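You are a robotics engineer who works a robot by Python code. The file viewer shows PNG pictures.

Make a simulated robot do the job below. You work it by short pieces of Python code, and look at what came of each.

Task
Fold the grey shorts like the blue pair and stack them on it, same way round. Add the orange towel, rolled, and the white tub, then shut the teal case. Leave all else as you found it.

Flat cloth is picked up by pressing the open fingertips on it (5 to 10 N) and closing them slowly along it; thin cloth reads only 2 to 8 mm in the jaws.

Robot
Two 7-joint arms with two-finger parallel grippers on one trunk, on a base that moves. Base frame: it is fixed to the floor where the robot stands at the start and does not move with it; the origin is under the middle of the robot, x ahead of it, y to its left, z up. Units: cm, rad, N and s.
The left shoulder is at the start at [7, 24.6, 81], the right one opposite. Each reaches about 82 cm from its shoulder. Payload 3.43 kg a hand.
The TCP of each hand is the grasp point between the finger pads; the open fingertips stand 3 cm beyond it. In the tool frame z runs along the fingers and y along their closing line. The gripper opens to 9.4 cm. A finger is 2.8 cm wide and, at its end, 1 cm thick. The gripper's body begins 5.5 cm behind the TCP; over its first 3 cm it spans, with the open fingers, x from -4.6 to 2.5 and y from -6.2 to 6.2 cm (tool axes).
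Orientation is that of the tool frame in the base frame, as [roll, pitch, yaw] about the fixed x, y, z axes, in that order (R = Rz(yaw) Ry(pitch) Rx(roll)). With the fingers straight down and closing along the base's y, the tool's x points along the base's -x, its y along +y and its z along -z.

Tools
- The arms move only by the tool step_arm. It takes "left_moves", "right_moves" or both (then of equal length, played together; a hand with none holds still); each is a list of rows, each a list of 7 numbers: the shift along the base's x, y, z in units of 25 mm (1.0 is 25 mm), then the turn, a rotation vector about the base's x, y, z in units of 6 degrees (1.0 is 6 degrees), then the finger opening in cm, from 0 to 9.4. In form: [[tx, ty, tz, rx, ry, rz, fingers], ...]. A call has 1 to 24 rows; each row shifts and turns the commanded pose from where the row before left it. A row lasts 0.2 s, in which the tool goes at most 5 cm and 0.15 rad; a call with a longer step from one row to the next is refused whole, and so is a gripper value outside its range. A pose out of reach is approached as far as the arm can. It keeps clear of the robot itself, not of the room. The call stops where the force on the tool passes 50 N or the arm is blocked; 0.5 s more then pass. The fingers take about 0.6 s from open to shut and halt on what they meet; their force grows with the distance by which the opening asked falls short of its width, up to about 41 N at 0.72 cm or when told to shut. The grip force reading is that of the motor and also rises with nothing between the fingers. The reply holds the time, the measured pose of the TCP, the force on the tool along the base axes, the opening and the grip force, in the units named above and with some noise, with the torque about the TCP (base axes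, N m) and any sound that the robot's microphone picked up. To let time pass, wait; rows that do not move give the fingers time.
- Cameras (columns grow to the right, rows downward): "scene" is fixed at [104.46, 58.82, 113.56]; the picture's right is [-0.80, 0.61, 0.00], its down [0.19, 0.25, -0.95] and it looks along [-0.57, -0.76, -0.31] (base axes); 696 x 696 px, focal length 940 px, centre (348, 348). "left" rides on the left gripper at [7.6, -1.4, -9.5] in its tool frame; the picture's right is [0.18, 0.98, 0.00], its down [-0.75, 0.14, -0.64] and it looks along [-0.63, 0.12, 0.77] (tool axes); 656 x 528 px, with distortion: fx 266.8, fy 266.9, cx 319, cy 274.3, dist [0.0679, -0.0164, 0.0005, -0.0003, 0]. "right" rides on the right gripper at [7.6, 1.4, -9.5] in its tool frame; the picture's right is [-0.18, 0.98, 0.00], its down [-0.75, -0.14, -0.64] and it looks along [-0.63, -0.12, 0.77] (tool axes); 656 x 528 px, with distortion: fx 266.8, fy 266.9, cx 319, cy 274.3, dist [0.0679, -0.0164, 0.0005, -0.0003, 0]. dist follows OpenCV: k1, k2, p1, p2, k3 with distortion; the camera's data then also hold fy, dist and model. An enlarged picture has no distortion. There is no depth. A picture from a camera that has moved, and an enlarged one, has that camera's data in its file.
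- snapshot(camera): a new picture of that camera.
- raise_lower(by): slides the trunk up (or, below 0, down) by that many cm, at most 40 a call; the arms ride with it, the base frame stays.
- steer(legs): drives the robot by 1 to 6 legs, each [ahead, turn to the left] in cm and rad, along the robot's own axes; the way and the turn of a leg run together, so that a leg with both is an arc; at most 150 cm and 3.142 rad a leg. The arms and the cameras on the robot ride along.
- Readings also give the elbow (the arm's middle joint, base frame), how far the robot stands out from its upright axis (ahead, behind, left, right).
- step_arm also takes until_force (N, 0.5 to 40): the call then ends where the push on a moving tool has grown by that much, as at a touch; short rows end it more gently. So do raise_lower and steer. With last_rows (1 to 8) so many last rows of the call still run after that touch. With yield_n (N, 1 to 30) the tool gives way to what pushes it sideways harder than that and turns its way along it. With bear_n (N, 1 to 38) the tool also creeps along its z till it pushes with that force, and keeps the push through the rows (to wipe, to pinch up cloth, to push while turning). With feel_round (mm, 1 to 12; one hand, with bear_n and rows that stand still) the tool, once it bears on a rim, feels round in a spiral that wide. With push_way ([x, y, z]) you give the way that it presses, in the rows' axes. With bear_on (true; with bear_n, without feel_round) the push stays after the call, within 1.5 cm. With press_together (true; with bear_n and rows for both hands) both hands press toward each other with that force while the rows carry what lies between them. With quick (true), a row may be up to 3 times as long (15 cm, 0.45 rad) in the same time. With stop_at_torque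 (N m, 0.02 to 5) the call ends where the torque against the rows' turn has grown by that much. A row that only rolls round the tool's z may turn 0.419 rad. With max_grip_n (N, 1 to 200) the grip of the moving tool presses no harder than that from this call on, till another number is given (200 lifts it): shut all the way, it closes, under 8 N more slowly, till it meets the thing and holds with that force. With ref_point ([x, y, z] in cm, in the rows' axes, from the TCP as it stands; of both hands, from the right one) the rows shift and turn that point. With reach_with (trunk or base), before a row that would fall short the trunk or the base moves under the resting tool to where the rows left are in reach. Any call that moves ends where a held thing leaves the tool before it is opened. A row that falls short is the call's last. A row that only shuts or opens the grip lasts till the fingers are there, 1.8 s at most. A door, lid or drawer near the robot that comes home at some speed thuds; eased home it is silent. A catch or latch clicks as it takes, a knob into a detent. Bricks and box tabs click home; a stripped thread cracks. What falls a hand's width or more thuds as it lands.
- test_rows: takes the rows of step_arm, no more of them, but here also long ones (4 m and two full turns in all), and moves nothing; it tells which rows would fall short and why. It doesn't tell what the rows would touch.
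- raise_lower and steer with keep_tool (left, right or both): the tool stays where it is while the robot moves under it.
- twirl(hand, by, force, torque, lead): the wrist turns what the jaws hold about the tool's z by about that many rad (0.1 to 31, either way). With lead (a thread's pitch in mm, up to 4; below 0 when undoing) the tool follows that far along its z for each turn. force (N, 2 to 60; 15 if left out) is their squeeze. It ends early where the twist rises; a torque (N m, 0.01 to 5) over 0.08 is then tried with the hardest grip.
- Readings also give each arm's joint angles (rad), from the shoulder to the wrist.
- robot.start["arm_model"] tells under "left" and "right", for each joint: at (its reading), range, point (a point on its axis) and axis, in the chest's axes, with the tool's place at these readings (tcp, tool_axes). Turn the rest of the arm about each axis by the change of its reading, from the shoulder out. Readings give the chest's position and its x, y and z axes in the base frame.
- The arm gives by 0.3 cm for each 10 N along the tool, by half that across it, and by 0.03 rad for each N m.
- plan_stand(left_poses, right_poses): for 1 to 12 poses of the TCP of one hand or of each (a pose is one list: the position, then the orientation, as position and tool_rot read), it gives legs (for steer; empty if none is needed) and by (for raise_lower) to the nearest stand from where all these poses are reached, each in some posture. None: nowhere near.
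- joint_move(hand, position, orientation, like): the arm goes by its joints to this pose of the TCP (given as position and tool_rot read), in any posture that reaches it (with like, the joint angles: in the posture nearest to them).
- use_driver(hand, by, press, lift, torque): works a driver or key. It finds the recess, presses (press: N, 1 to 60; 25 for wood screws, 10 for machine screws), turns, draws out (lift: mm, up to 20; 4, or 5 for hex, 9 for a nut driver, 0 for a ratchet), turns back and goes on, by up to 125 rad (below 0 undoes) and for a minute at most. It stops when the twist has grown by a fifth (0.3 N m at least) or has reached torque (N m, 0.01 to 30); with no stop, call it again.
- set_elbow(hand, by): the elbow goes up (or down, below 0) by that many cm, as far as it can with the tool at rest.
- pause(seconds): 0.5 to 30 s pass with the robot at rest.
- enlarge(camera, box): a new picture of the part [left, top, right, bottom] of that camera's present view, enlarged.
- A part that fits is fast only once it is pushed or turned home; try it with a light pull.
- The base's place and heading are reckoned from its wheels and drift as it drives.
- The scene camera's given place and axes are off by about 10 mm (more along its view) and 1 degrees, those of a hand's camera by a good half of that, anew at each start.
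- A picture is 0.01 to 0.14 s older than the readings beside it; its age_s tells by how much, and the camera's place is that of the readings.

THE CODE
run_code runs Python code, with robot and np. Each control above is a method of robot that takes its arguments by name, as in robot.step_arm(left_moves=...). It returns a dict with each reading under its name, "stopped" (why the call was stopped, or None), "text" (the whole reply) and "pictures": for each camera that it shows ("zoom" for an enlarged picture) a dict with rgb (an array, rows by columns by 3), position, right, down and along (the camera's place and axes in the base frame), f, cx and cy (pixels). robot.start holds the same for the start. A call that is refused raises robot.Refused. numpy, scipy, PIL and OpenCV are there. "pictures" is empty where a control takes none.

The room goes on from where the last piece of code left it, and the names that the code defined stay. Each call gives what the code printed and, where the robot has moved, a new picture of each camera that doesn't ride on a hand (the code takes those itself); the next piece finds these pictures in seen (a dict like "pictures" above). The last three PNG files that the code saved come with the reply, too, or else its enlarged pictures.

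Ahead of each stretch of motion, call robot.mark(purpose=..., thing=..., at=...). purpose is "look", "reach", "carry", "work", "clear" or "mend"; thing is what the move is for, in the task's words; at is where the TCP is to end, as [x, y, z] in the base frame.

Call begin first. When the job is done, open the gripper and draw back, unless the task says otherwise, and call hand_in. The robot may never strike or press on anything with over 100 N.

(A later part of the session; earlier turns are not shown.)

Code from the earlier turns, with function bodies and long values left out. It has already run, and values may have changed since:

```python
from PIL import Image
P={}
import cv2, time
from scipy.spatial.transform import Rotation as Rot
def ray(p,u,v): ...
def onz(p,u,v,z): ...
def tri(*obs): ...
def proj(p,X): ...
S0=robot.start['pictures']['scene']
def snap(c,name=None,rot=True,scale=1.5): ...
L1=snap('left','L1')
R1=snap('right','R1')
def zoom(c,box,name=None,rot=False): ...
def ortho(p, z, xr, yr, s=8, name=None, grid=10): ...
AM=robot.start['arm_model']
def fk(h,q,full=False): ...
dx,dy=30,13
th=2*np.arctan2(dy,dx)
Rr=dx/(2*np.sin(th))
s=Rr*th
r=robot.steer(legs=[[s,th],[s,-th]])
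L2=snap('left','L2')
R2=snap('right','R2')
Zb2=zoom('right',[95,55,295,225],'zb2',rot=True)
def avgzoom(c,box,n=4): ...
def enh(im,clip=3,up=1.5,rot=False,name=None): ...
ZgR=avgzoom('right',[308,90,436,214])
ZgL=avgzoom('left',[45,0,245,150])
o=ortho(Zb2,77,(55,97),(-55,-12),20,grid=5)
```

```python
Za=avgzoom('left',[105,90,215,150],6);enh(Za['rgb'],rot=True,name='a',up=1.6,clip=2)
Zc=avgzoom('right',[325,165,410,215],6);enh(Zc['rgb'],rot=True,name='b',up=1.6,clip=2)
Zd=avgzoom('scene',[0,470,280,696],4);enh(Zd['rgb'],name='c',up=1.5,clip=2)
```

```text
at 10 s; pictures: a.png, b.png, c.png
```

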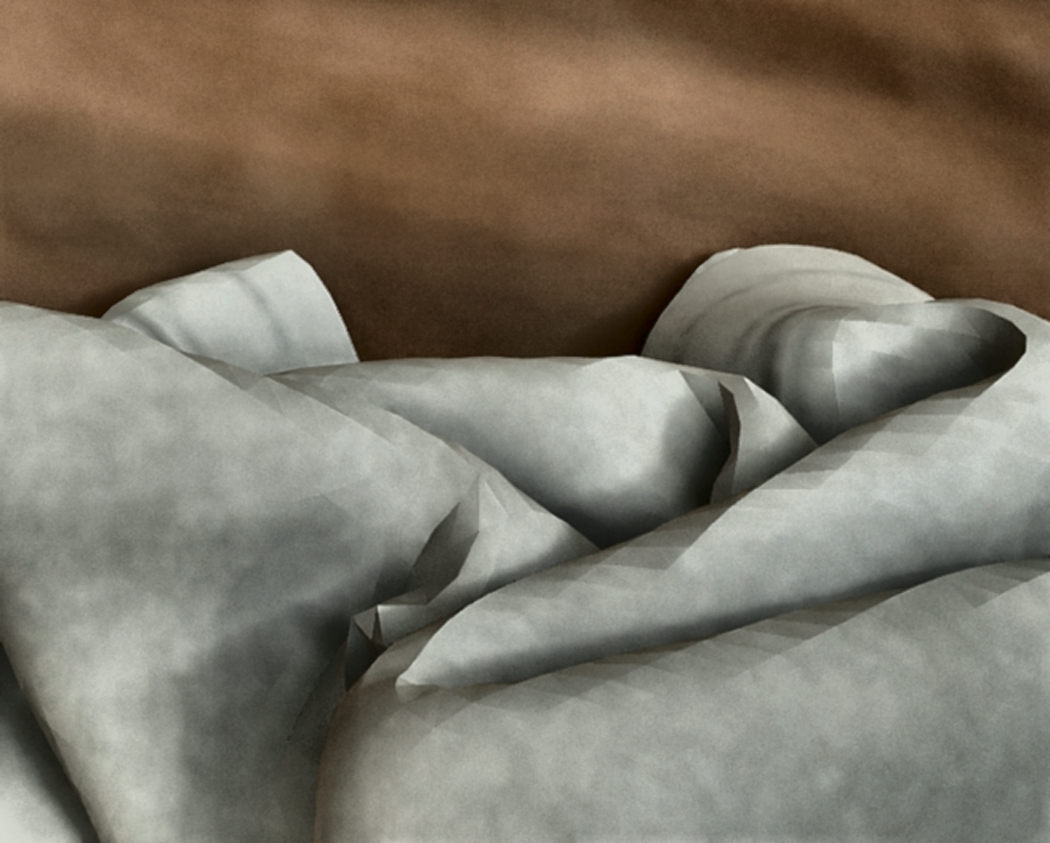

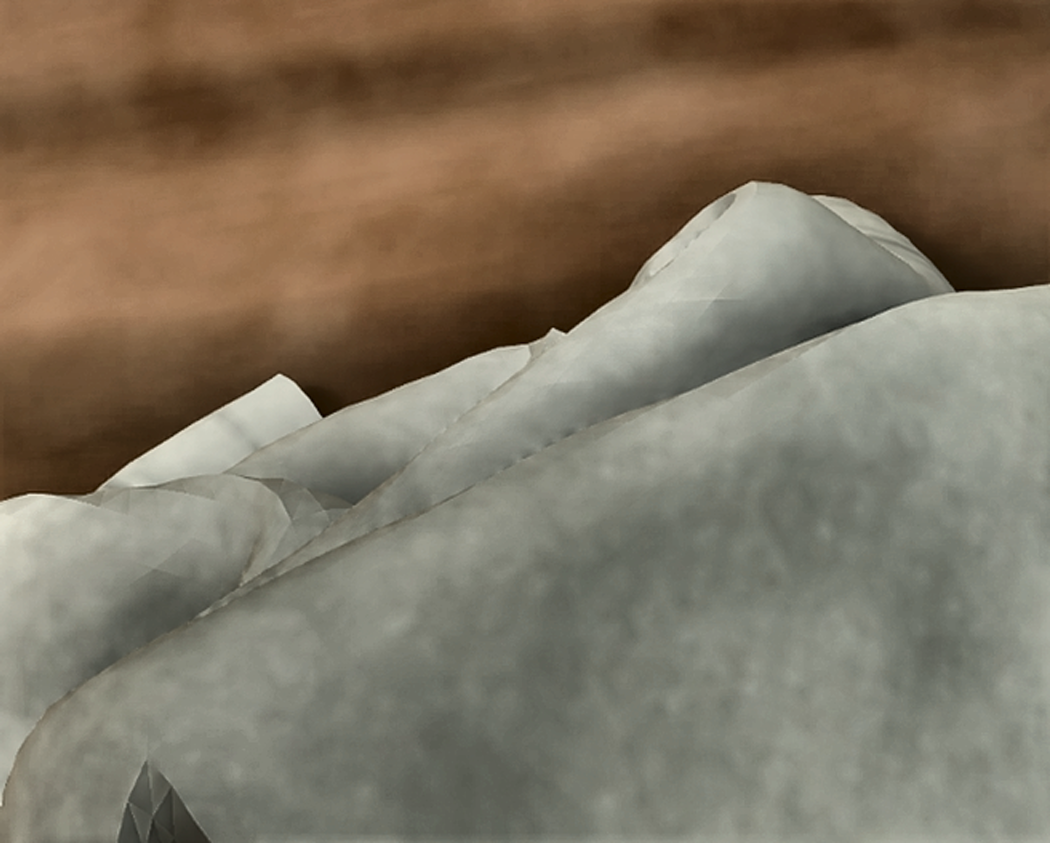

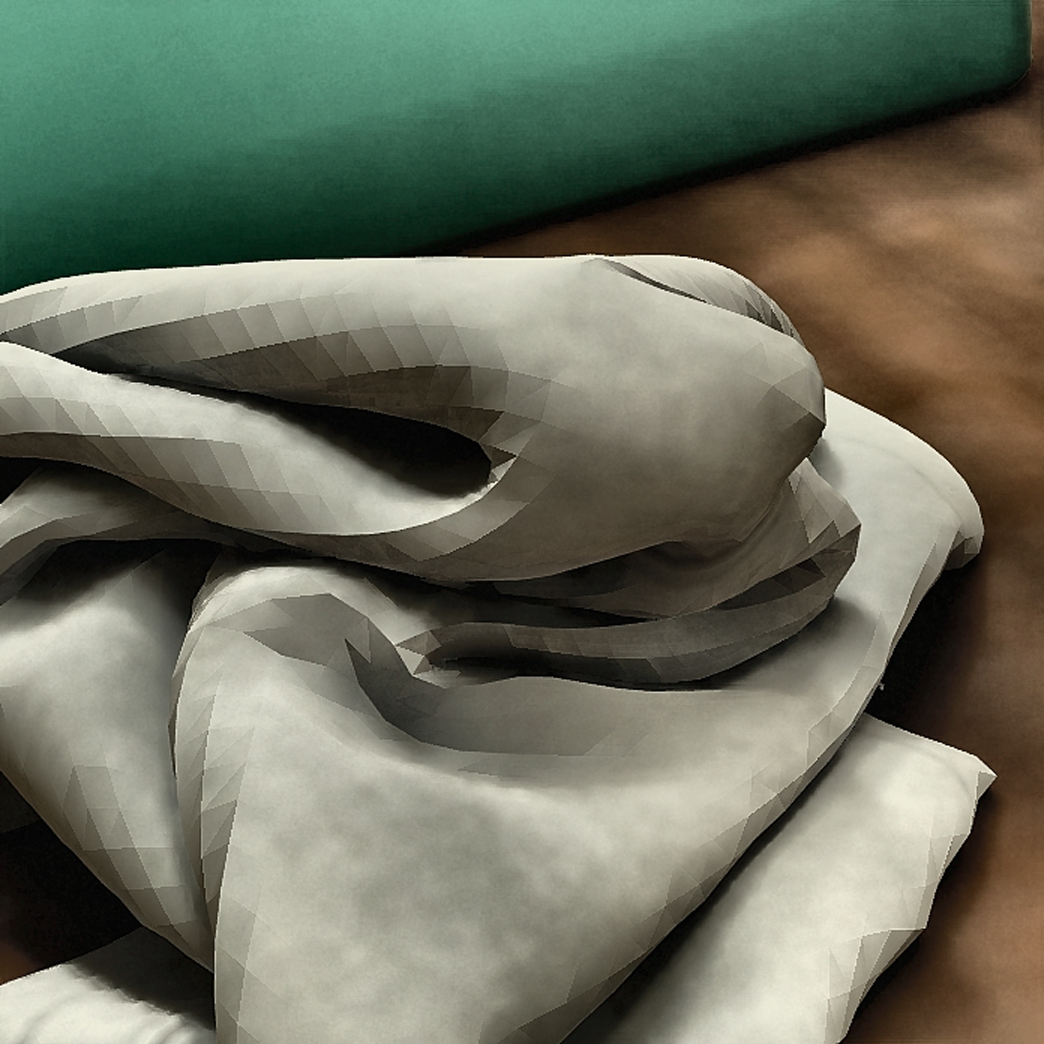

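```python
def U(p,x,y,up=1.6,rot=True):
    H,W=p['rgb'].shape[:2]
    u=(x+.5)/up-.5;v=(y+.5)/up-.5
    if rot:u=W-1-u;v=H-1-v
    return (p,u,v)
print('wb corner',tri(U(Za,292,251),U(Zc,281,374)),tri(U(ZgL,329,123),U(ZgR,417,141)))
print('spike',tri(U(Za,745,377),U(Zc,554,328)))
print('left hem corner',tri(U(ZgL,299,737),U(ZgR,355,688)),tri(U(ZgL,299,737),U(ZgR,355,688),U(Zd,997,775,1.5,False)))
print('top V',tri(U(ZgL,503,462),U(ZgR,343,360)),tri(U(ZgL,503,462),U(ZgR,343,360),U(Zd,600,260,1.5,False)))
print('top corner',tri(U(ZgL,440,597),U(ZgR,277,509)))
for q in [(105,318),(292,251),(358,360),(270,372),(645,355),(725,250),(790,244),(935,299)]:
    print(q,onz(*U(Za,*q),76).round(1),onz(*U(Za,*q),78).round(1))
z2=zoom('right',[0,130,200,330],'a',rot=True)
z3=zoom('left',[456,100,656,350],'b',rot=True)
```

```text
wb corner (array([91.43,  7.76, 80.22]), [0.52, 0.52]) (array([91.42,  7.74, 80.2 ]), [0.52, 0.52])
spike (array([89.26,  1.93, 84.36]), [0.52, 0.52])
left hem corner (array([74.8 , 10.75, 79.29]), [0.49, 0.49]) (array([75.2 , 10.79, 75.71]), [1.32, 0.97, 0.76])
top V (array([80.82,  8.52, 89.85]), [0.47, 0.47]) (array([81.39,  8.45, 87.2 ]), [1.12, 0.94, 0.77])
top corner (array([77.64, 10.49, 89.25]), [0.27, 0.27])
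(105, 318) [90.3 10.2 76. ] [89.8 10.9 78. ]
(292, 251) [92.2  6.3 76. ] [91.6  7.1 78. ]
(358, 360) [90.3  5.3 76. ] [89.8  6.1 78. ]
(270, 372) [89.8  7.1 76. ] [89.3  7.8 78. ]
(645, 355) [91.3 -0.5 76. ] [90.7  0.5 78. ]
(725, 250) [93.6 -2.6 76. ] [92.9 -1.5 78. ]
(790, 244) [93.9 -4.  76. ] [93.3 -2.8 78. ]
(935, 299) [93.3 -6.6 76. ] [92.6 -5.4 78. ]
at 10 s; pictures: a.png, b.png
```

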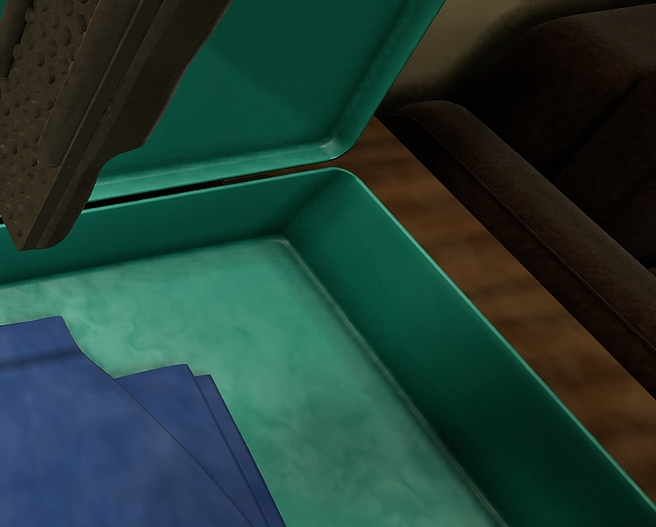

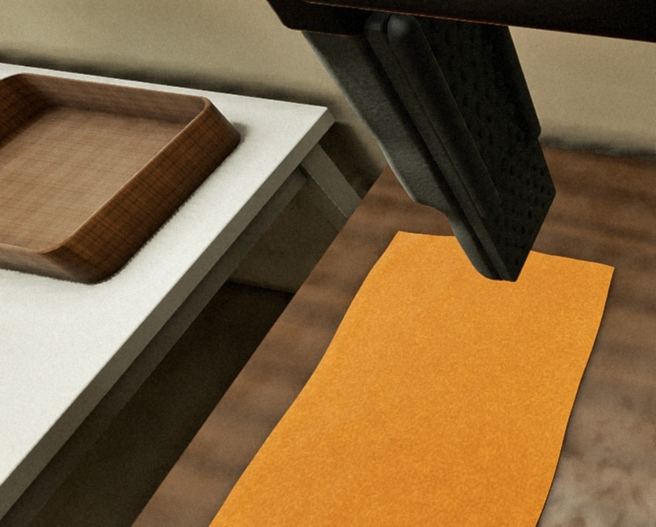

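```python
L0=P['left'];R0=P['right']
V=dict(L0=L0,R0=R0,L1=L1,R1=R1,L2=L2,R2=R2,S0=S0)
cand=[('L0','tA',543,237),('L1','tA',445,155),('L1','tB',562,179),('L1','tC',366,311),('R1','tA',641,112),('R1','tC',549,286),('L2','tC',362,226),('L2','tD',464,241),('R2','tC',545,207),
('L1','bWR',36,219),('R1','bWL',338,276),('R1','bWR',281,283),('R2','bWL',281,199),('R2','bWR',212,211),('R2','bFL',240,71),('L1','bFL',53,98),
('L1','gH1',247,208),('L2','gH1',190,22),('R2','gH1',398,113),('S0','gH1',267,623),('R1','gH2',409,216),('R2','gH2',327,108),('L1','gH2',188,179),('R0','gH2',416,303),('R0','tC',640,377),('L0','gH1',218,304),('R1','tabR',46,197),('L1','tabL',606,163)]
def sheet(c,name,V=V,hw=10,k=8,n=7):
    tiles=[]
    for v,nm,u,w in c:
        im=V[v]['rgb'];M=np.array([[1/k,0,u-hw],[0,1/k,w-hw]],float)
        t=cv2.warpAffine(np.ascontiguousarray(im),M,(2*hw*k,2*hw*k),flags=cv2.INTER_CUBIC|cv2.WARP_INVERSE_MAP)
        cv2.drawMarker(t,(hw*k,hw*k),(255,0,0),cv2.MARKER_CROSS,10,1);cv2.putText(t,f'{v} {nm}',(2,12),0,.45,(255,0,255),1)
        tiles.append(t)
    while len(tiles)%n:tiles.append(tiles[0]*0)
    Image.fromarray(np.vstack([np.hstack(tiles[i:i+n]) for i in range(0,len(tiles),n)])).save(name+'.png')
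sheet(cand,'a')
```

```text
at 10 s; pictures: a.png
```

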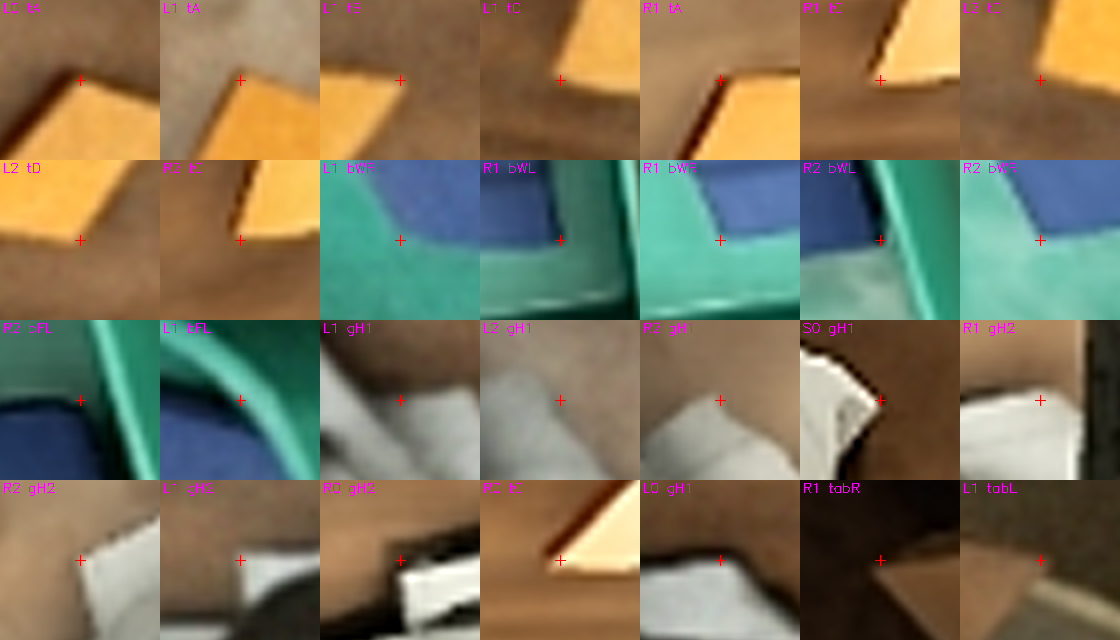

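```python
from scipy.optimize import least_squares
OBS=[('L0','tA',542.7,236.2),('L1','tA',445,154),('L1','tC',365.2,311.3),('R1','tA',641.8,111.4),('R1','tC',547.8,286.6),('L2','tC',361,226),('R2','tC',544,207),('R0','tC',638.1,378.2),
('L1','bWR',36,219),('R1','bWL',338,276.1),('R1','bWR',281,283),('R2','bWL',281,199.7),('R2','bWR',211.8,210.8),
('L1','gH1',255.5,206.6),('L2','gH1',186.5,18.2),('R2','gH1',397.5,112.2),('S0','gH1',267,623.5),('R2','gH2',327,107.9),('L1','gH2',188,177.9),('R0','gH2',416.1,304.6)]
V.update(ZL=ZgL,ZR=ZgR,Za=Za,Zc=Zc,Zd=Zd)
CAM=dict(L0=('l',0),L1=('l',0),L2=('l',1),R0=('r',0),R1=('r',0),R2=('r',1),S0=('s',-1),ZL=('l',1),ZR=('r',1),Za=('l',1),Zc=('r',1),Zd=('s',-1))
def add(v,n,t): OBS.append((v,n,t[1],t[2]))
add('Za','wb',U(Za,292,251));add('Zc','wb',U(Zc,281,374));add('Za','sp',U(Za,745,377));add('Zc','sp',U(Zc,554,328))
add('ZL','tV',U(ZgL,503,462));add('ZR','tV',U(ZgR,343,360));add('Zd','tV',U(Zd,600,260,1.5,False))
KNOWN={'f1':[39.15,-21.46,100.03],'f2':[39.15,-11.06,100.03],'f3':[50.56,15.63,91.78]}
OBS+= [('S0','f1',382,178),('S0','f2',450,187),('S0','f3',581,354)]
LINES=[('S0',280,400),('S0',696,617),('R0',0,263),('R0',655,165),('R0',330,217),('L0',0,73),('L0',655,215),('R1',46,197),('L1',606,163)]
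def corr(p,c,b=None):
    q=dict(p);A=np.stack([p['right'],p['down'],p['along']],1)
    A2=A@Rot.from_rotvec(c[3:]).as_matrix();o=np.array(p['position'])+A@c[:3]
    if b is not None:
        Rz=Rot.from_rotvec([0,0,b[2]]).as_matrix();c0=np.array([30,12.3,0]);o=Rz@(o-c0)+c0+[b[0],b[1],0];A2=Rz@A2
    q['position']=o;q['right'],q['down'],q['along']=A2.T;return q
names=sorted({o[1] for o in OBS}-set(KNOWN))
X0=np.array([tri(*[(V[v],u,w) for v,n,u,w in OBS if n==nm])[0] for nm in names])
def unpack(x): return dict(l=x[:6],r=x[6:12],s=x[12:18]),x[18:21],x[21:24],x[24:].reshape(-1,3)
def res(x):
    C,b,t,X=unpack(x);out=[]
    W={v:corr(V[v],C[CAM[v][0]],b if CAM[v][1]==1 else None) for v in CAM}
    for v,n,u,w in OBS:
        Xp=KNOWN[n] if n in KNOWN else X[names.index(n)]
        sg=0.5*max(1,V[v]['f']/267*0.7)
        out+=list((proj(W[v],Xp)[0]-[u,w])/sg)
    for k,(a,bb) in dict(l=(.45,.007),r=(.45,.007),s=(1,.015)).items(): out+=list(C[k][:3]/a)+list(C[k][3:]/bb)
    out+=list(b/[.7,.7,.02])
    for n,dz in [('tA',.3),('tC',.3),('gH1',.7)]: out.append((X[names.index(n)][2]-t[0]-dz)/(.15 if n[0]=='t' else .4))
    for v,u,w in LINES:
        p=onz(W[v],u,w,t[0]);out.append((p[0]-t[1]-t[2]*p[1])/.5)
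    return np.array(out)
sol=least_squares(res,np.r_[np.zeros(21),75,51,0,X0.ravel()],loss='soft_l1')
C,b,t,X=unpack(sol.x);print(C,b,t);print(dict(zip(names,X.round(1).tolist())));print(res(sol.x).round(1))
cov=np.linalg.inv(sol.jac.T@sol.jac);print(np.sqrt(np.diag(cov))[:24].round(3))
```

```text
{'l': array([ 0.16723608,  0.16869527,  0.60576987, -0.00850621,  0.00854204,
       -0.00286757]), 'r': array([-0.0902358 , -0.59479245,  0.31854171, -0.00174304, -0.0053614 ,
       -0.00313503]), 's': array([-5.85335379e-01,  2.40566164e-02,  1.16377412e+00,  1.28856201e-02,
        1.93159840e-03,  1.66229120e-04])} [-0.28290888 -0.16308214  0.00659964] [7.58221605e+01 5.06265859e+01 1.67890753e-02]
{'bWL': [88.5, -19.5, 77.0], 'bWR': [87.9, -38.7, 77.1], 'gH1': [75.2, 10.6, 76.2], 'gH2': [71.1, -3.9, 76.7], 'sp': [90.4, 1.8, 81.5], 'tA': [55.8, 49.2, 76.1], 'tC': [106.1, 47.8, 76.2], 'tV': [81.4, 8.6, 87.5], 'wb': [92.7, 7.8, 77.1]}
[-0.3 -0.1  0.3 -0.5  0.2 -0.1  0.4  0.6 -0.  -0.3  0.5 -0.4 -0.6  1.4
  0.1 -0.1 -0.3 -0.9 -0.3  0.2  0.2  0.1  0.2 -0.2  0.5  0.7 -0.   0.5
  0.5  0.3 -2.4 -0.1  0.8 -0.4 -0.4 -0.4  0.   1.1  0.  -0.2 -0.1  0.2
  0.  -0.3 -0.1  0.1  0.  -0.2 -0.2 -0.2  0.5 -0.2 -0.7  0.2  0.5 -0.5
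 -0.8  0.9  0.1  0.1  0.4  0.4  1.3 -1.2  1.2 -0.4 -0.2 -1.3  0.7 -0.2
 -0.8 -0.4 -0.6  0.   1.2  0.9  0.1  0.  -0.4 -0.2  0.3  0.   0.4 -0.8
  0.6 -0.2 -0.4  0.3  0.1  0.4 -0.5 -0.2 -0. ]
[0.343 0.356 0.28  0.003 0.005 0.005 0.34  0.417 0.312 0.003 0.005 0.005
 0.597 0.464 0.651 0.005 0.007 0.008 0.16  0.226 0.003 0.265 0.398 0.006]
at 10 s; pictures: none, as the robot has not moved
```

```python
CAL={'left':C['l'].copy(),'right':C['r'].copy(),'scene':C['s'].copy()}
# keep the frame of the present stand: move the scene camera instead
def cc(p,c):
    q=corr(p,CAL[c])
    if c=='scene':
        Rz=Rot.from_rotvec([0,0,-b[2]]).as_matrix();c0=np.array([30,12.3,0])
        q['position']=Rz@(q['position']-c0-[b[0],b[1],0])+c0
        for k in ('right','down','along'):q[k]=Rz@q[k]
    return q
def snap(c,name=None,rot=True,up=1):
    p=cc(robot.snapshot(camera=c)['pictures'][c],c)
    if name:
        im=p['rgb']
        if rot and c!='scene': im=im[::-1,::-1]
        if up!=1: im=cv2.resize(np.ascontiguousarray(im),None,fx=up,fy=up,interpolation=cv2.INTER_CUBIC)
        Image.fromarray(np.ascontiguousarray(im)).save(name+'.png')
    return p
def zoom(c,box,name=None,n=2,clip=1.5,up=1.5):
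    p=cc(avgzoom(c,[int(round(v)) for v in box],n),c)
    if name: enh(p['rgb'],clip=clip,up=up,rot=(c!='scene'),name=name)
    return p
ortho(cc(ZgL,'left'),77,(68,102),(-16,20),25,'a',grid=2);
ortho(cc(ZgR,'right'),77,(68,102),(-16,20),25,'b',grid=2);
```

```text
at 10 s; pictures: a.png, b.png
```

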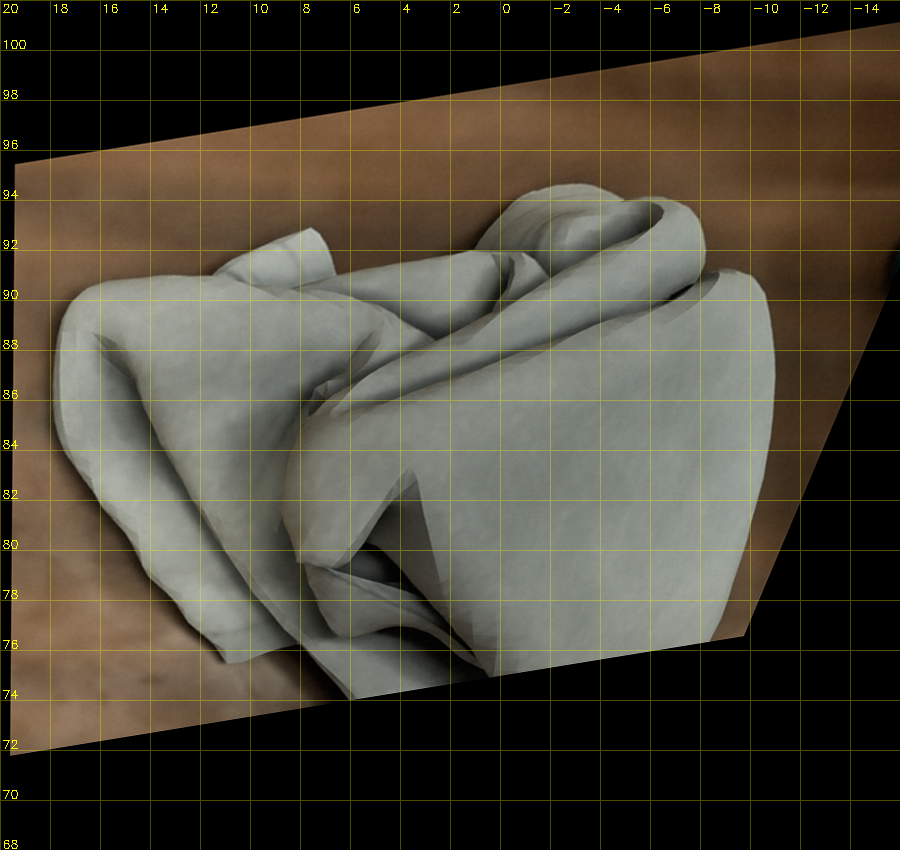

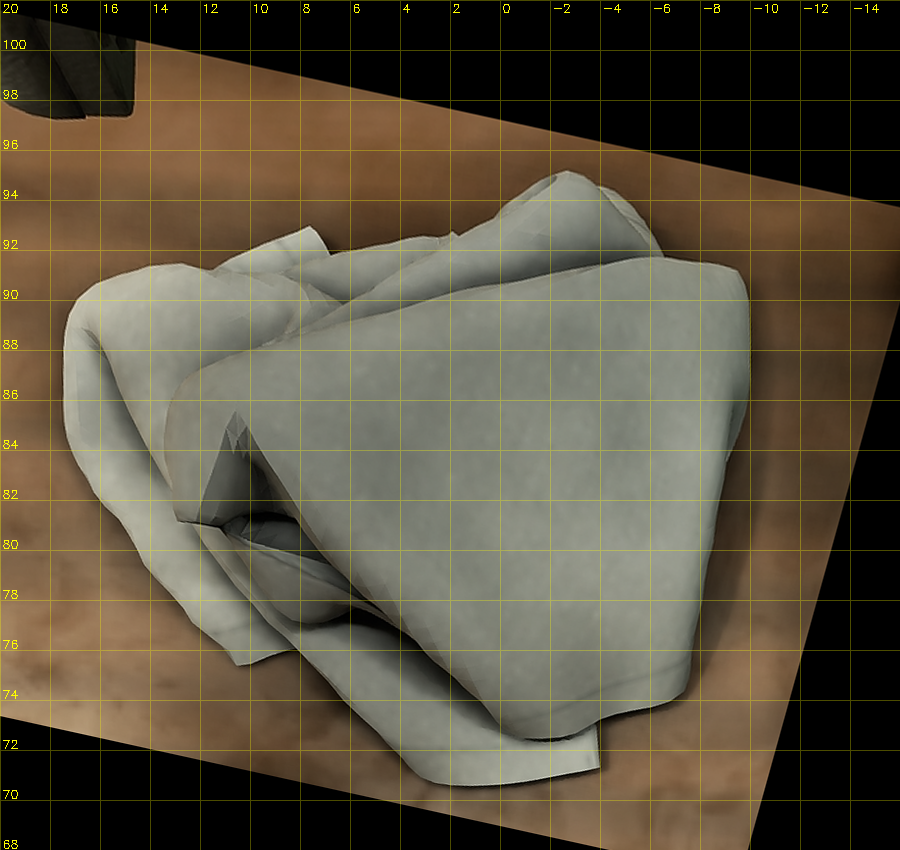

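```python
from scipy.interpolate import PchipInterpolator, CubicSpline
from scipy.spatial.transform import Slerp
ST={}
def upd(r):
    for k,v in r.items():
        if k not in('pictures','text'):ST[k]=v
    return r
upd(r)
def pose(h): return np.array(ST[h+'_position'],float),Rot.from_euler('xyz',ST[h+'_tool_rot'])
GR={'left':9.4,'right':9.4}
D0=Rot.from_matrix(np.diag([-1.,1,-1]))
def ori(yaw=0,lean=0,leandir=0):
    # fingers down, turned by yaw; then leaned so that the fingers point toward heading leandir (deg)
    a=np.radians(leandir);ax=np.array([np.sin(a),-np.cos(a),0])
    return Rot.from_rotvec(ax*np.radians(lean))*Rot.from_euler('z',yaw,degrees=True)*D0
def frame(z,y):
    z=np.array(z,float);z/=np.linalg.norm(z);y=np.array(y,float);y-=z*(y@z);y/=np.linalg.norm(y)
    return Rot.from_matrix(np.stack([np.cross(y,z),y,z],1))
def show(r=None):
    s=f"t={ST['time']} stop={ST['stopped']} base={ST['robot x, y, heading']} chest z={ST['chest position'][2]}"
    for h in('left','right'):
        s+=f"\n {h}: p={ST[h+'_position']} rot={ST[h+'_tool_rot']} F={ST[h+'_ft_force']} w={ST[h+'_grip_width']} gf={ST[h+'_finger_force']} q={ST[h+'_joint angles']} el={ST[h+'_elbow']}"
    if r is not None:
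        for l in r['text'].split('\n'):
            if not any(l.startswith(k) for k in('time','left_','right_','trunk t','robot x','stands','chest')): s+='\n >> '+l
    print(s)
def plan(W,v=4.0,w=0.13,ease=True,start=None,n=None):
    # W: {hand:[(pos,rot,grip),...]} with equally many waypoints; None keeps the former value
    H={}
    for h,wp in W.items():
        p,R=pose(h) if start is None else start[h][:2];g=GR[h] if start is None else start[h][2]
        ps=[p];Rs=[R];gs=[g]
        for q in wp:
            q=tuple(q)+(None,)*(3-len(q))
            ps.append(ps[-1] if q[0] is None else np.array(q[0],float));Rs.append(Rs[-1] if q[1] is None else q[1]);gs.append(gs[-1] if q[2] is None else q[2])
        H[h]=(np.array(ps),Rs,np.array(gs,float))
    m=len(next(iter(H.values()))[0])
    seg=[max(max(np.linalg.norm(ps[i+1]-ps[i])/v,(Rs[i+1]*Rs[i].inv()).magnitude()/w,.05) for ps,Rs,gs in H.values()) for i in range(m-1)]
    T=np.r_[0,np.cumsum(seg)];tt=np.linspace(0,T[-1],600)
    F={h:(PchipInterpolator(T,ps),Slerp(T,Rot.concatenate(Rs)),gs) for h,(ps,Rs,gs) in H.items()}
    ds=np.full(599,1e-5)
    for fp,fr,gs in F.values():
        Q=fr(tt);ds=np.maximum(ds,np.maximum(np.linalg.norm(np.diff(fp(tt),axis=0),axis=1)/v,(Q[1:]*Q[:-1].inv()).magnitude()/w))
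    S=np.r_[0,np.cumsum(ds)]
    N=n or max(1,int(np.ceil(S[-1]+(1.1 if ease and S[-1]>1 else 0))))
    wt=np.ones(N)
    if ease and N>2: wt[0]=.5;wt[-1]=.4
    ts=np.interp(np.r_[0,np.cumsum(wt)]/wt.sum()*S[-1],S,tt);ts=np.clip(ts,0,T[-1])
    rows={}
    for h,(fp,fr,gs) in F.items():
        Pp=fp(ts);Q=fr(ts);g=np.interp(ts,T,gs)
        rows[h]=np.c_[np.diff(Pp,axis=0)/2.5,(Q[1:]*Q[:-1].inv()).as_rotvec()/np.radians(6),g[1:]]
    return rows
def kw_rows(rows,i=0,j=None): return {h+'_moves':np.array(x)[i:j].round(5).tolist() for h,x in rows.items()}
def test(W,**k):
    rows=plan(W,**k);N=len(next(iter(rows.values())))
    if N>24: rows=plan(W,**{**k,'n':24})
    print('test',N,'rows:',robot.test_rows(**kw_rows(rows))['text'])
def run(rows,quiet=False,**k):
    N=len(next(iter(rows.values())));nc=int(np.ceil(N/24));sz=int(np.ceil(N/nc))
    for i in range(0,N,sz):
        r=upd(robot.step_arm(**kw_rows(rows,i,i+sz),**k))
        for h,x in rows.items(): GR[h]=float(np.array(x)[i:i+sz][-1,6])
        if r['stopped']:break
    if not quiet: show(r)
    return r
def go(W,v=4.0,w=0.13,ease=True,quiet=False,**k): return run(plan(W,v,w,ease),quiet,**k)
def chest(base=None):
    if base is None: return np.array(ST['chest position'],float),np.array(ST['chest axes']).T
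    return np.array([base[0],base[1],base[3]],float),Rot.from_euler('z',base[2]).as_matrix()
def ik(h,p,R,q0=None,base=None,it=60):
    c,A=chest(base);pt=A.T@(np.array(p,float)-c);Rt=A.T@R.as_matrix()
    q=np.array(ST[h+'_joint angles'] if q0 is None else q0,float);lo,hi=np.array(AM[h]['range']).T
    lo=lo+.03;hi=hi-.03
    for i in range(it):
        T,Rc,pts,ax=fk(h,q,True)
        e=np.r_[pt-T,20*Rot.from_matrix(Rt@Rc.T).as_rotvec()]
        if np.linalg.norm(e)<.03:break
        J=np.r_[np.cross(ax,T-pts).T,20*ax.T];act=np.ones(7)
        for k in range(3):
            Ja=J*act;dq=Ja.T@np.linalg.solve(Ja@Ja.T+2*np.eye(6),e)
            bad=((q<=lo+1e-6)&(dq<0))|((q>=hi-1e-6)&(dq>0))
            if not bad.any():break
            act[bad]=0
        q=np.clip(q+dq*min(1,.25/max(1e-9,abs(dq).max())),lo,hi)
    return q,float(np.linalg.norm(e)),c+A@pts[3]
for bs in [None,(36,12.3,-.028,113)]:
    print(ik('left',[91.5,9.3,79],ori(25),base=bs))
```

```text
(array([ 1.49845219, -0.27452156,  0.74514878,  0.45305685, -0.44346651,
       -1.39884585,  1.47381838]), 0.011324751344953561, array([ 64.71812343,  26.45067757, 108.82489964]))
(array([ 1.73924167, -0.1330301 ,  0.71254027,  1.04050307, -0.56520921,
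       -1.12709407,  1.63889223]), 0.004412818481064018, array([ 71.91698567,  30.16947911, 115.56924997]))
at 10 s; pictures: none, as the robot has not moved
```

```python
robot.mark(purpose='reach',thing='grey shorts (waistband corner)',at=[91.5,9.5,94])
r=upd(robot.steer(legs=[[6,0]]))
W={'left':[([92,12,105],ori(22),7),([92,9.5,94],ori(25),6.5)]}
test(W)
r=go(W)
L3=snap('left','a',up=1.5)
```

```text
test 12 rows: every row is in reach
t=14.5 stop=None base=[36.3, 12.37, -0.03] chest z=113.04
 left: p=[91.89, 9.56, 94.08] rot=[-3.142, 0.002, -2.709] F=[-0.5, -0.6, 0.7] w=6.6 gf=0.0 q=[2.108, -0.115, 0.698, 1.169, -0.237, -1.311, 1.613] el=[69.2, 30.9, 125.7]
 right: p=[74.67, -4.91, 135.04] rot=[3.14, 0.0, 3.114] F=[-0.3, -0.7, 0.0] w=9.41 gf=0.1 q=[2.812, 0.485, 1.056, 1.335, 0.529, -2.653, 1.888] el=[52.0, -23.8, 137.9]
 >> left joints allow a turn about the tool's z of: [5.236, -1.571]
at 14 s; pictures: scene, a.png
```

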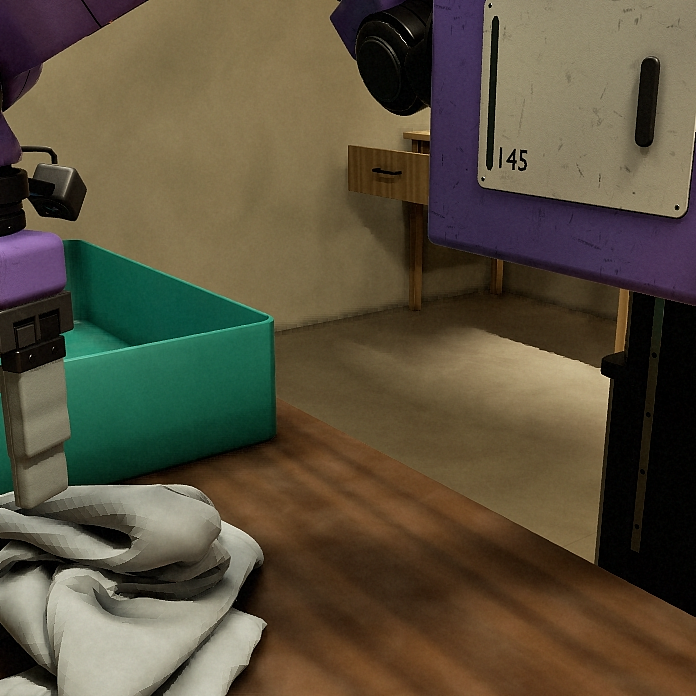

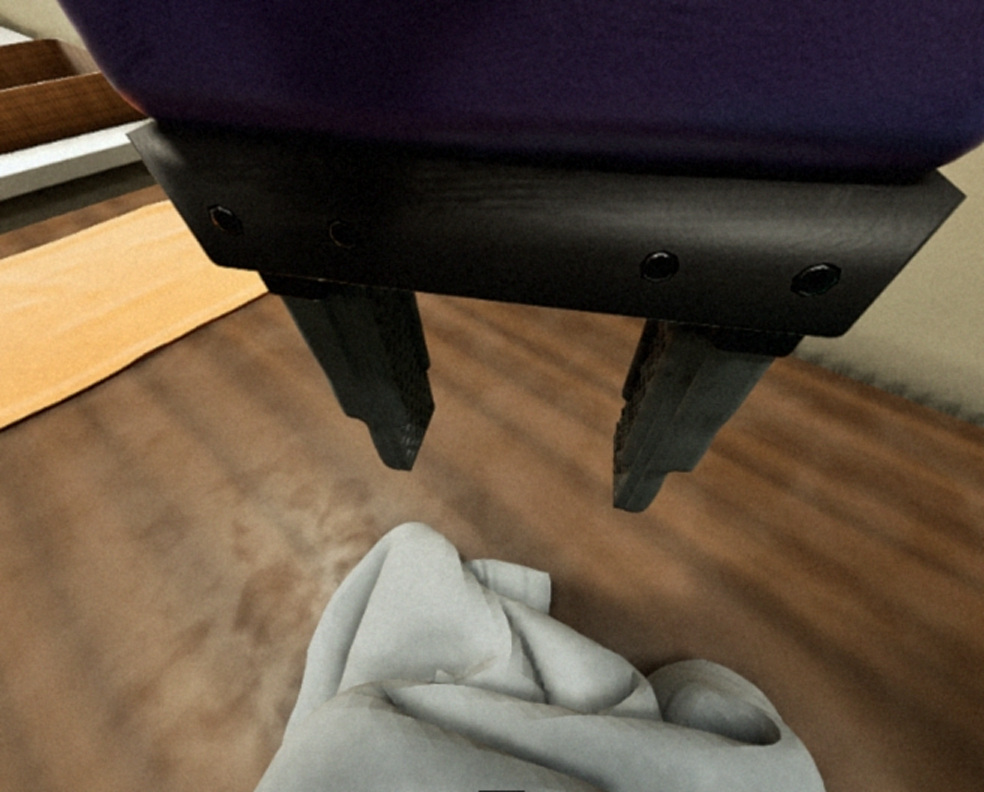

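```python
Z3=zoom('left',[110,20,400,200],'a',n=4)
ortho(Z3,77,(80,100),(-10,20),32,'b',grid=2);
Z4=zoom('left',[270,100,370,170],'c',n=4)
```

```text
at 14 s; pictures: a.png, b.png, c.png
```

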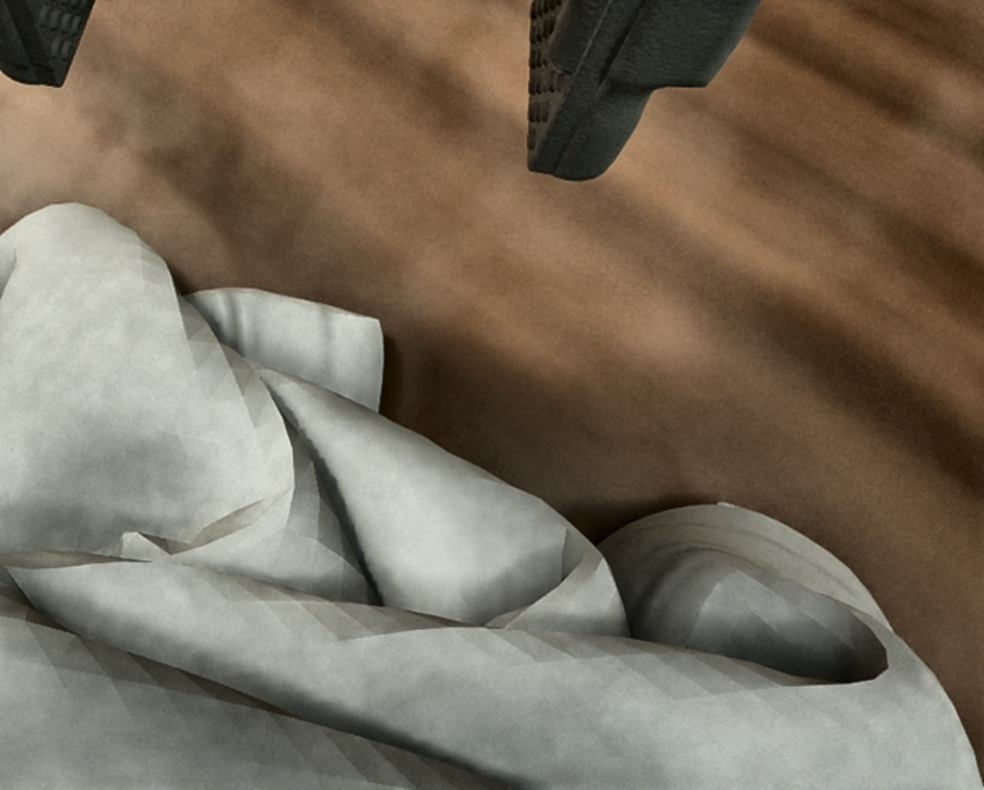

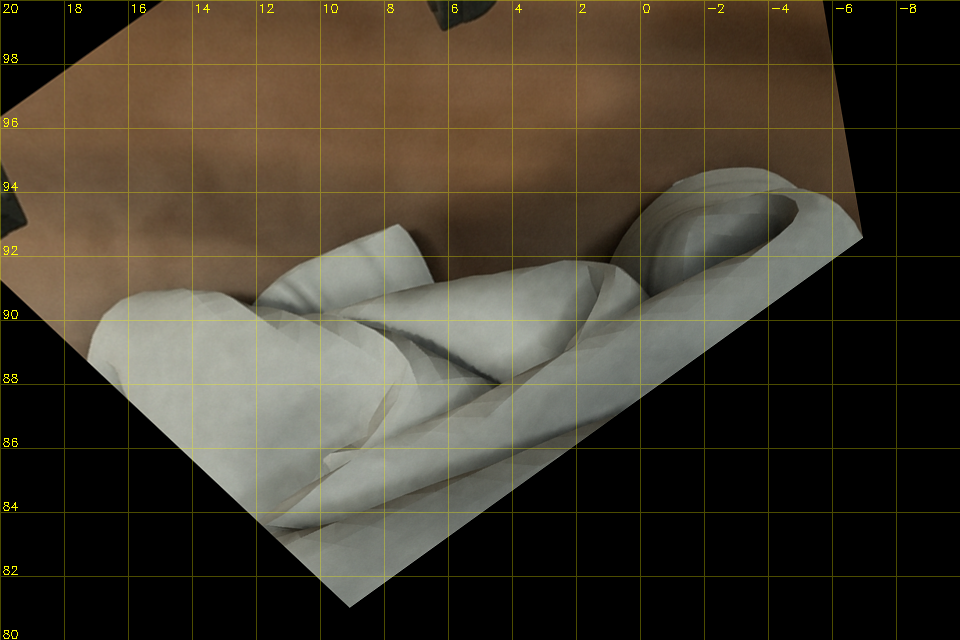

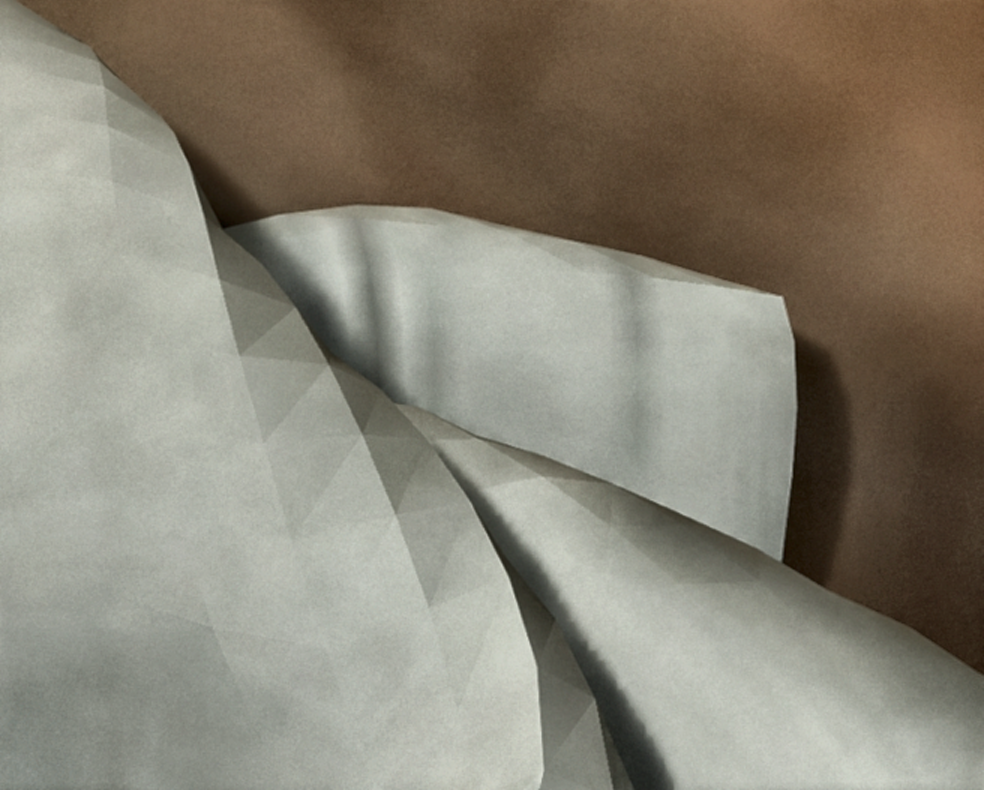

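```python
robot.mark(purpose='reach',thing='grey shorts (waistband corner)',at=[90.9,9.0,78.8])
r=go({'left':[([93.0,9.8,84],ori(20),6.0),([92.6,9.6,81.7],None,6.0),([90.9,9.0,81.0],None,6.0)]},v=2.5,quiet=True)
a=snap('left','a',up=1.5)
r=go({'left':[([90.9,9.0,77.5],None,6.0)]},v=.5,ease=False,until_force=5)
a=snap('left','b',up=1.5)
```

```text
t=18.0 stop=stopped in row 5 (left hand): the force on the tool changed by as much as was asked; the commanded pose now lies on the row's line, as far along as the tool got base=[36.3, 12.37, -0.03] chest z=112.96
 left: p=[90.87, 9.0, 79.77] rot=[3.138, 0.0, -2.791] F=[-0.6, 0.2, 3.8] w=6.01 gf=0.1 q=[1.817, -0.194, 0.609, 1.079, -0.422, -1.072, 1.504] el=[71.3, 28.8, 117.5]
 right: p=[74.69, -4.92, 135.02] rot=[3.14, 0.0, 3.114] F=[-0.5, 0.0, -0.3] w=9.41 gf=0.0 q=[2.813, 0.483, 1.054, 1.332, 0.534, -2.656, 1.888] el=[52.0, -23.8, 137.9]
 >> left joints allow a turn about the tool's z of: [4.887, -1.745]
 >> stopped in row 5 (left hand): the force on the tool changed by as much as was asked; the commanded pose now lies on the row's line, as far along as the tool got
at 18 s; pictures: scene, a.png, b.png
```

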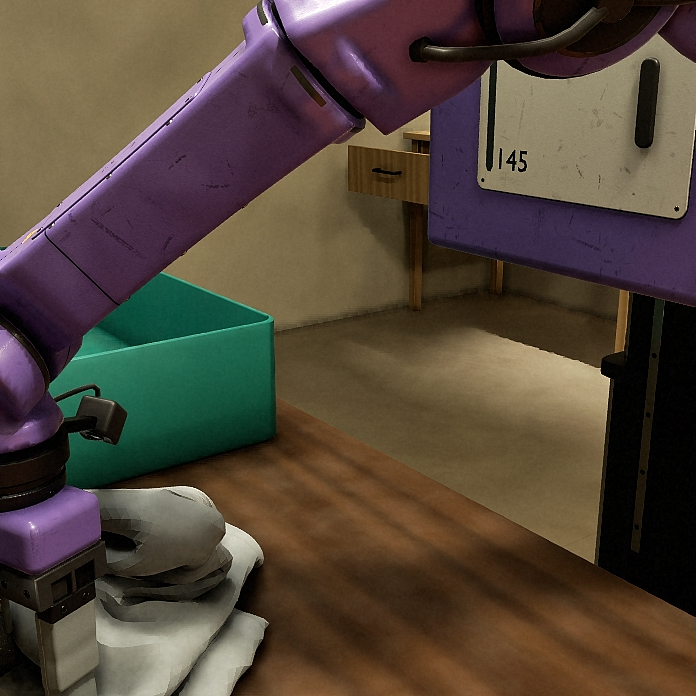

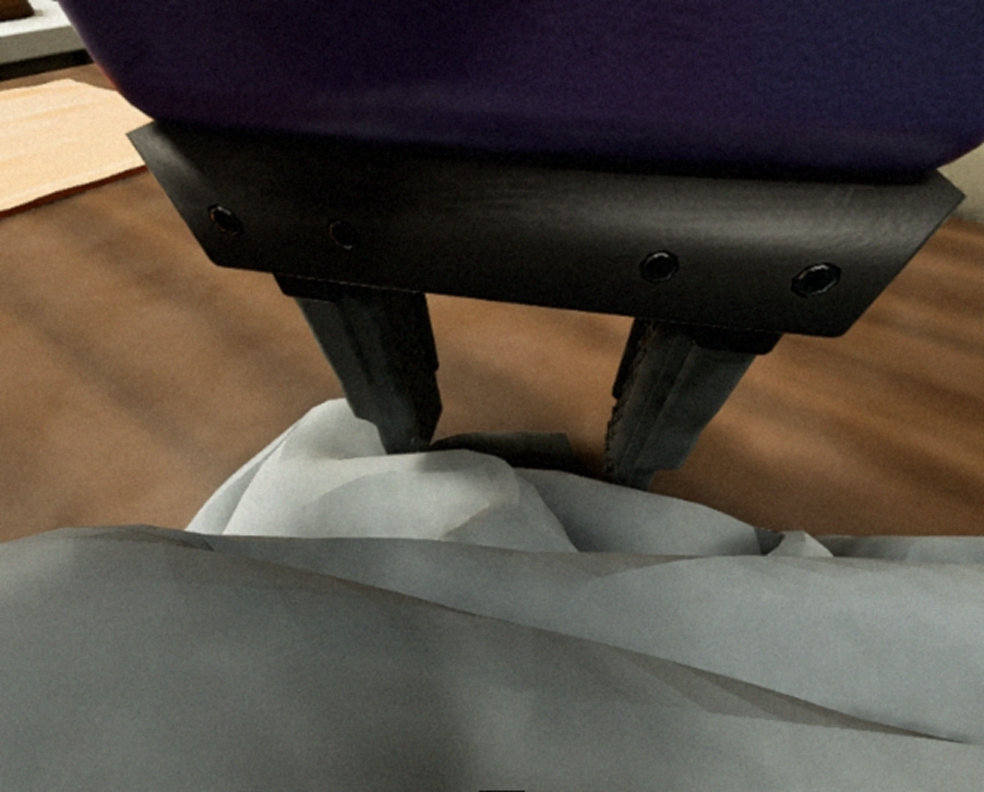

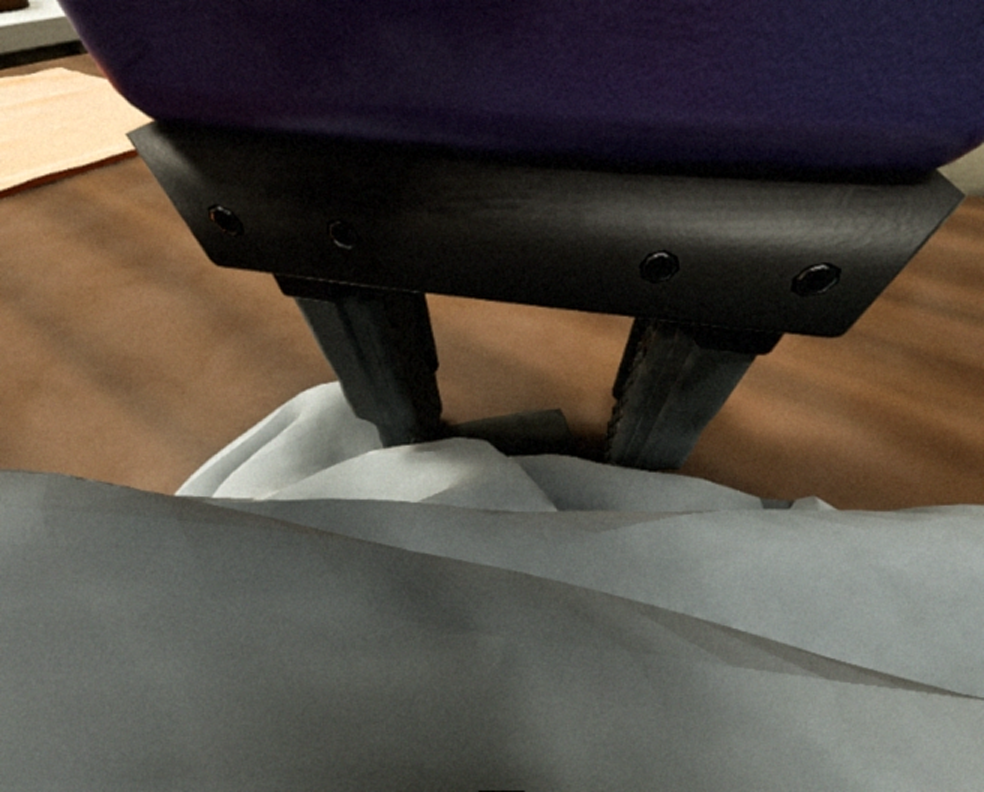

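```python
zoom('left',[220,180,450,300],'a',n=4,clip=3)
zoom('scene',[0,556,160,696],'b',n=2,clip=2,up=1.2)
print(robot.pause(seconds=.5)['text'] if False else ST['left_moment'])
```

```text
[0.15, 0.08, 0.0]
at 18 s; pictures: a.png, b.png
```

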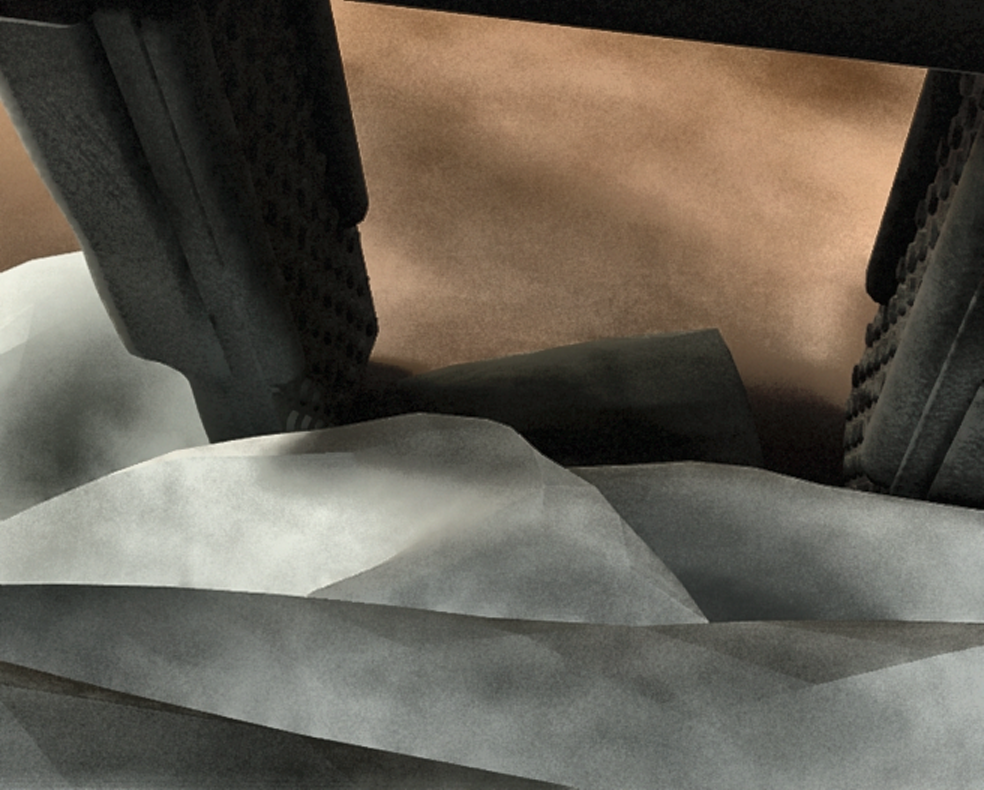

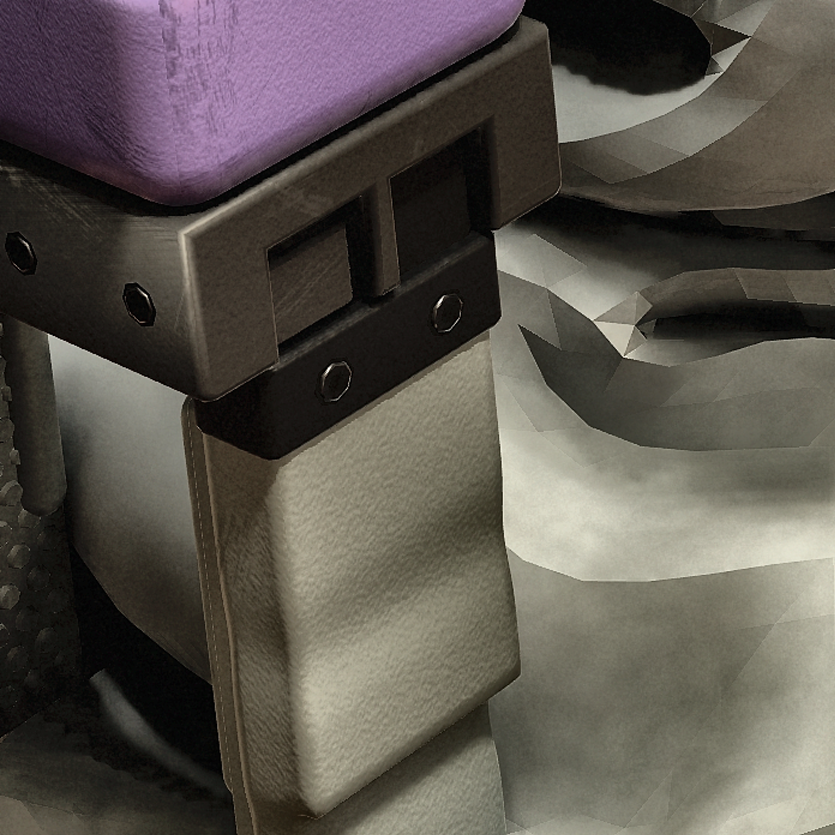

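```python
def pinch(hs,n=8,bear=7,extra=2,**k):
    rows={h:np.array([[0,0,0,0,0,0,g] for g in list(np.linspace(GR[h],0,n+1)[1:])+[0]*extra]) for h in hs}
    return run(rows,bear_n=bear,**k)
robot.mark(purpose='work',thing='grey shorts (pinch waistband corner)',at=[90.9,9.0,79.3])
r=pinch(['left'],n=8,bear=6)
zoom('left',[220,170,450,300],'a',n=3,clip=3)
```

```text
t=21.2 stop=None base=[36.3, 12.37, -0.03] chest z=112.97
 left: p=[90.86, 9.01, 79.87] rot=[3.14, 0.0, -2.793] F=[-0.4, 0.6, 7.6] w=0.73 gf=35.3 q=[1.817, -0.195, 0.607, 1.077, -0.417, -1.072, 1.497] el=[71.3, 28.8, 117.5]
 right: p=[74.56, -4.91, 135.07] rot=[3.14, 0.002, 3.114] F=[-0.4, 0.2, -0.7] w=9.41 gf=0.1 q=[2.813, 0.483, 1.054, 1.332, 0.534, -2.656, 1.888] el=[52.0, -23.8, 137.9]
 >> left joints allow a turn about the tool's z of: [4.887, -1.571]
at 21 s; pictures: scene, a.png
```

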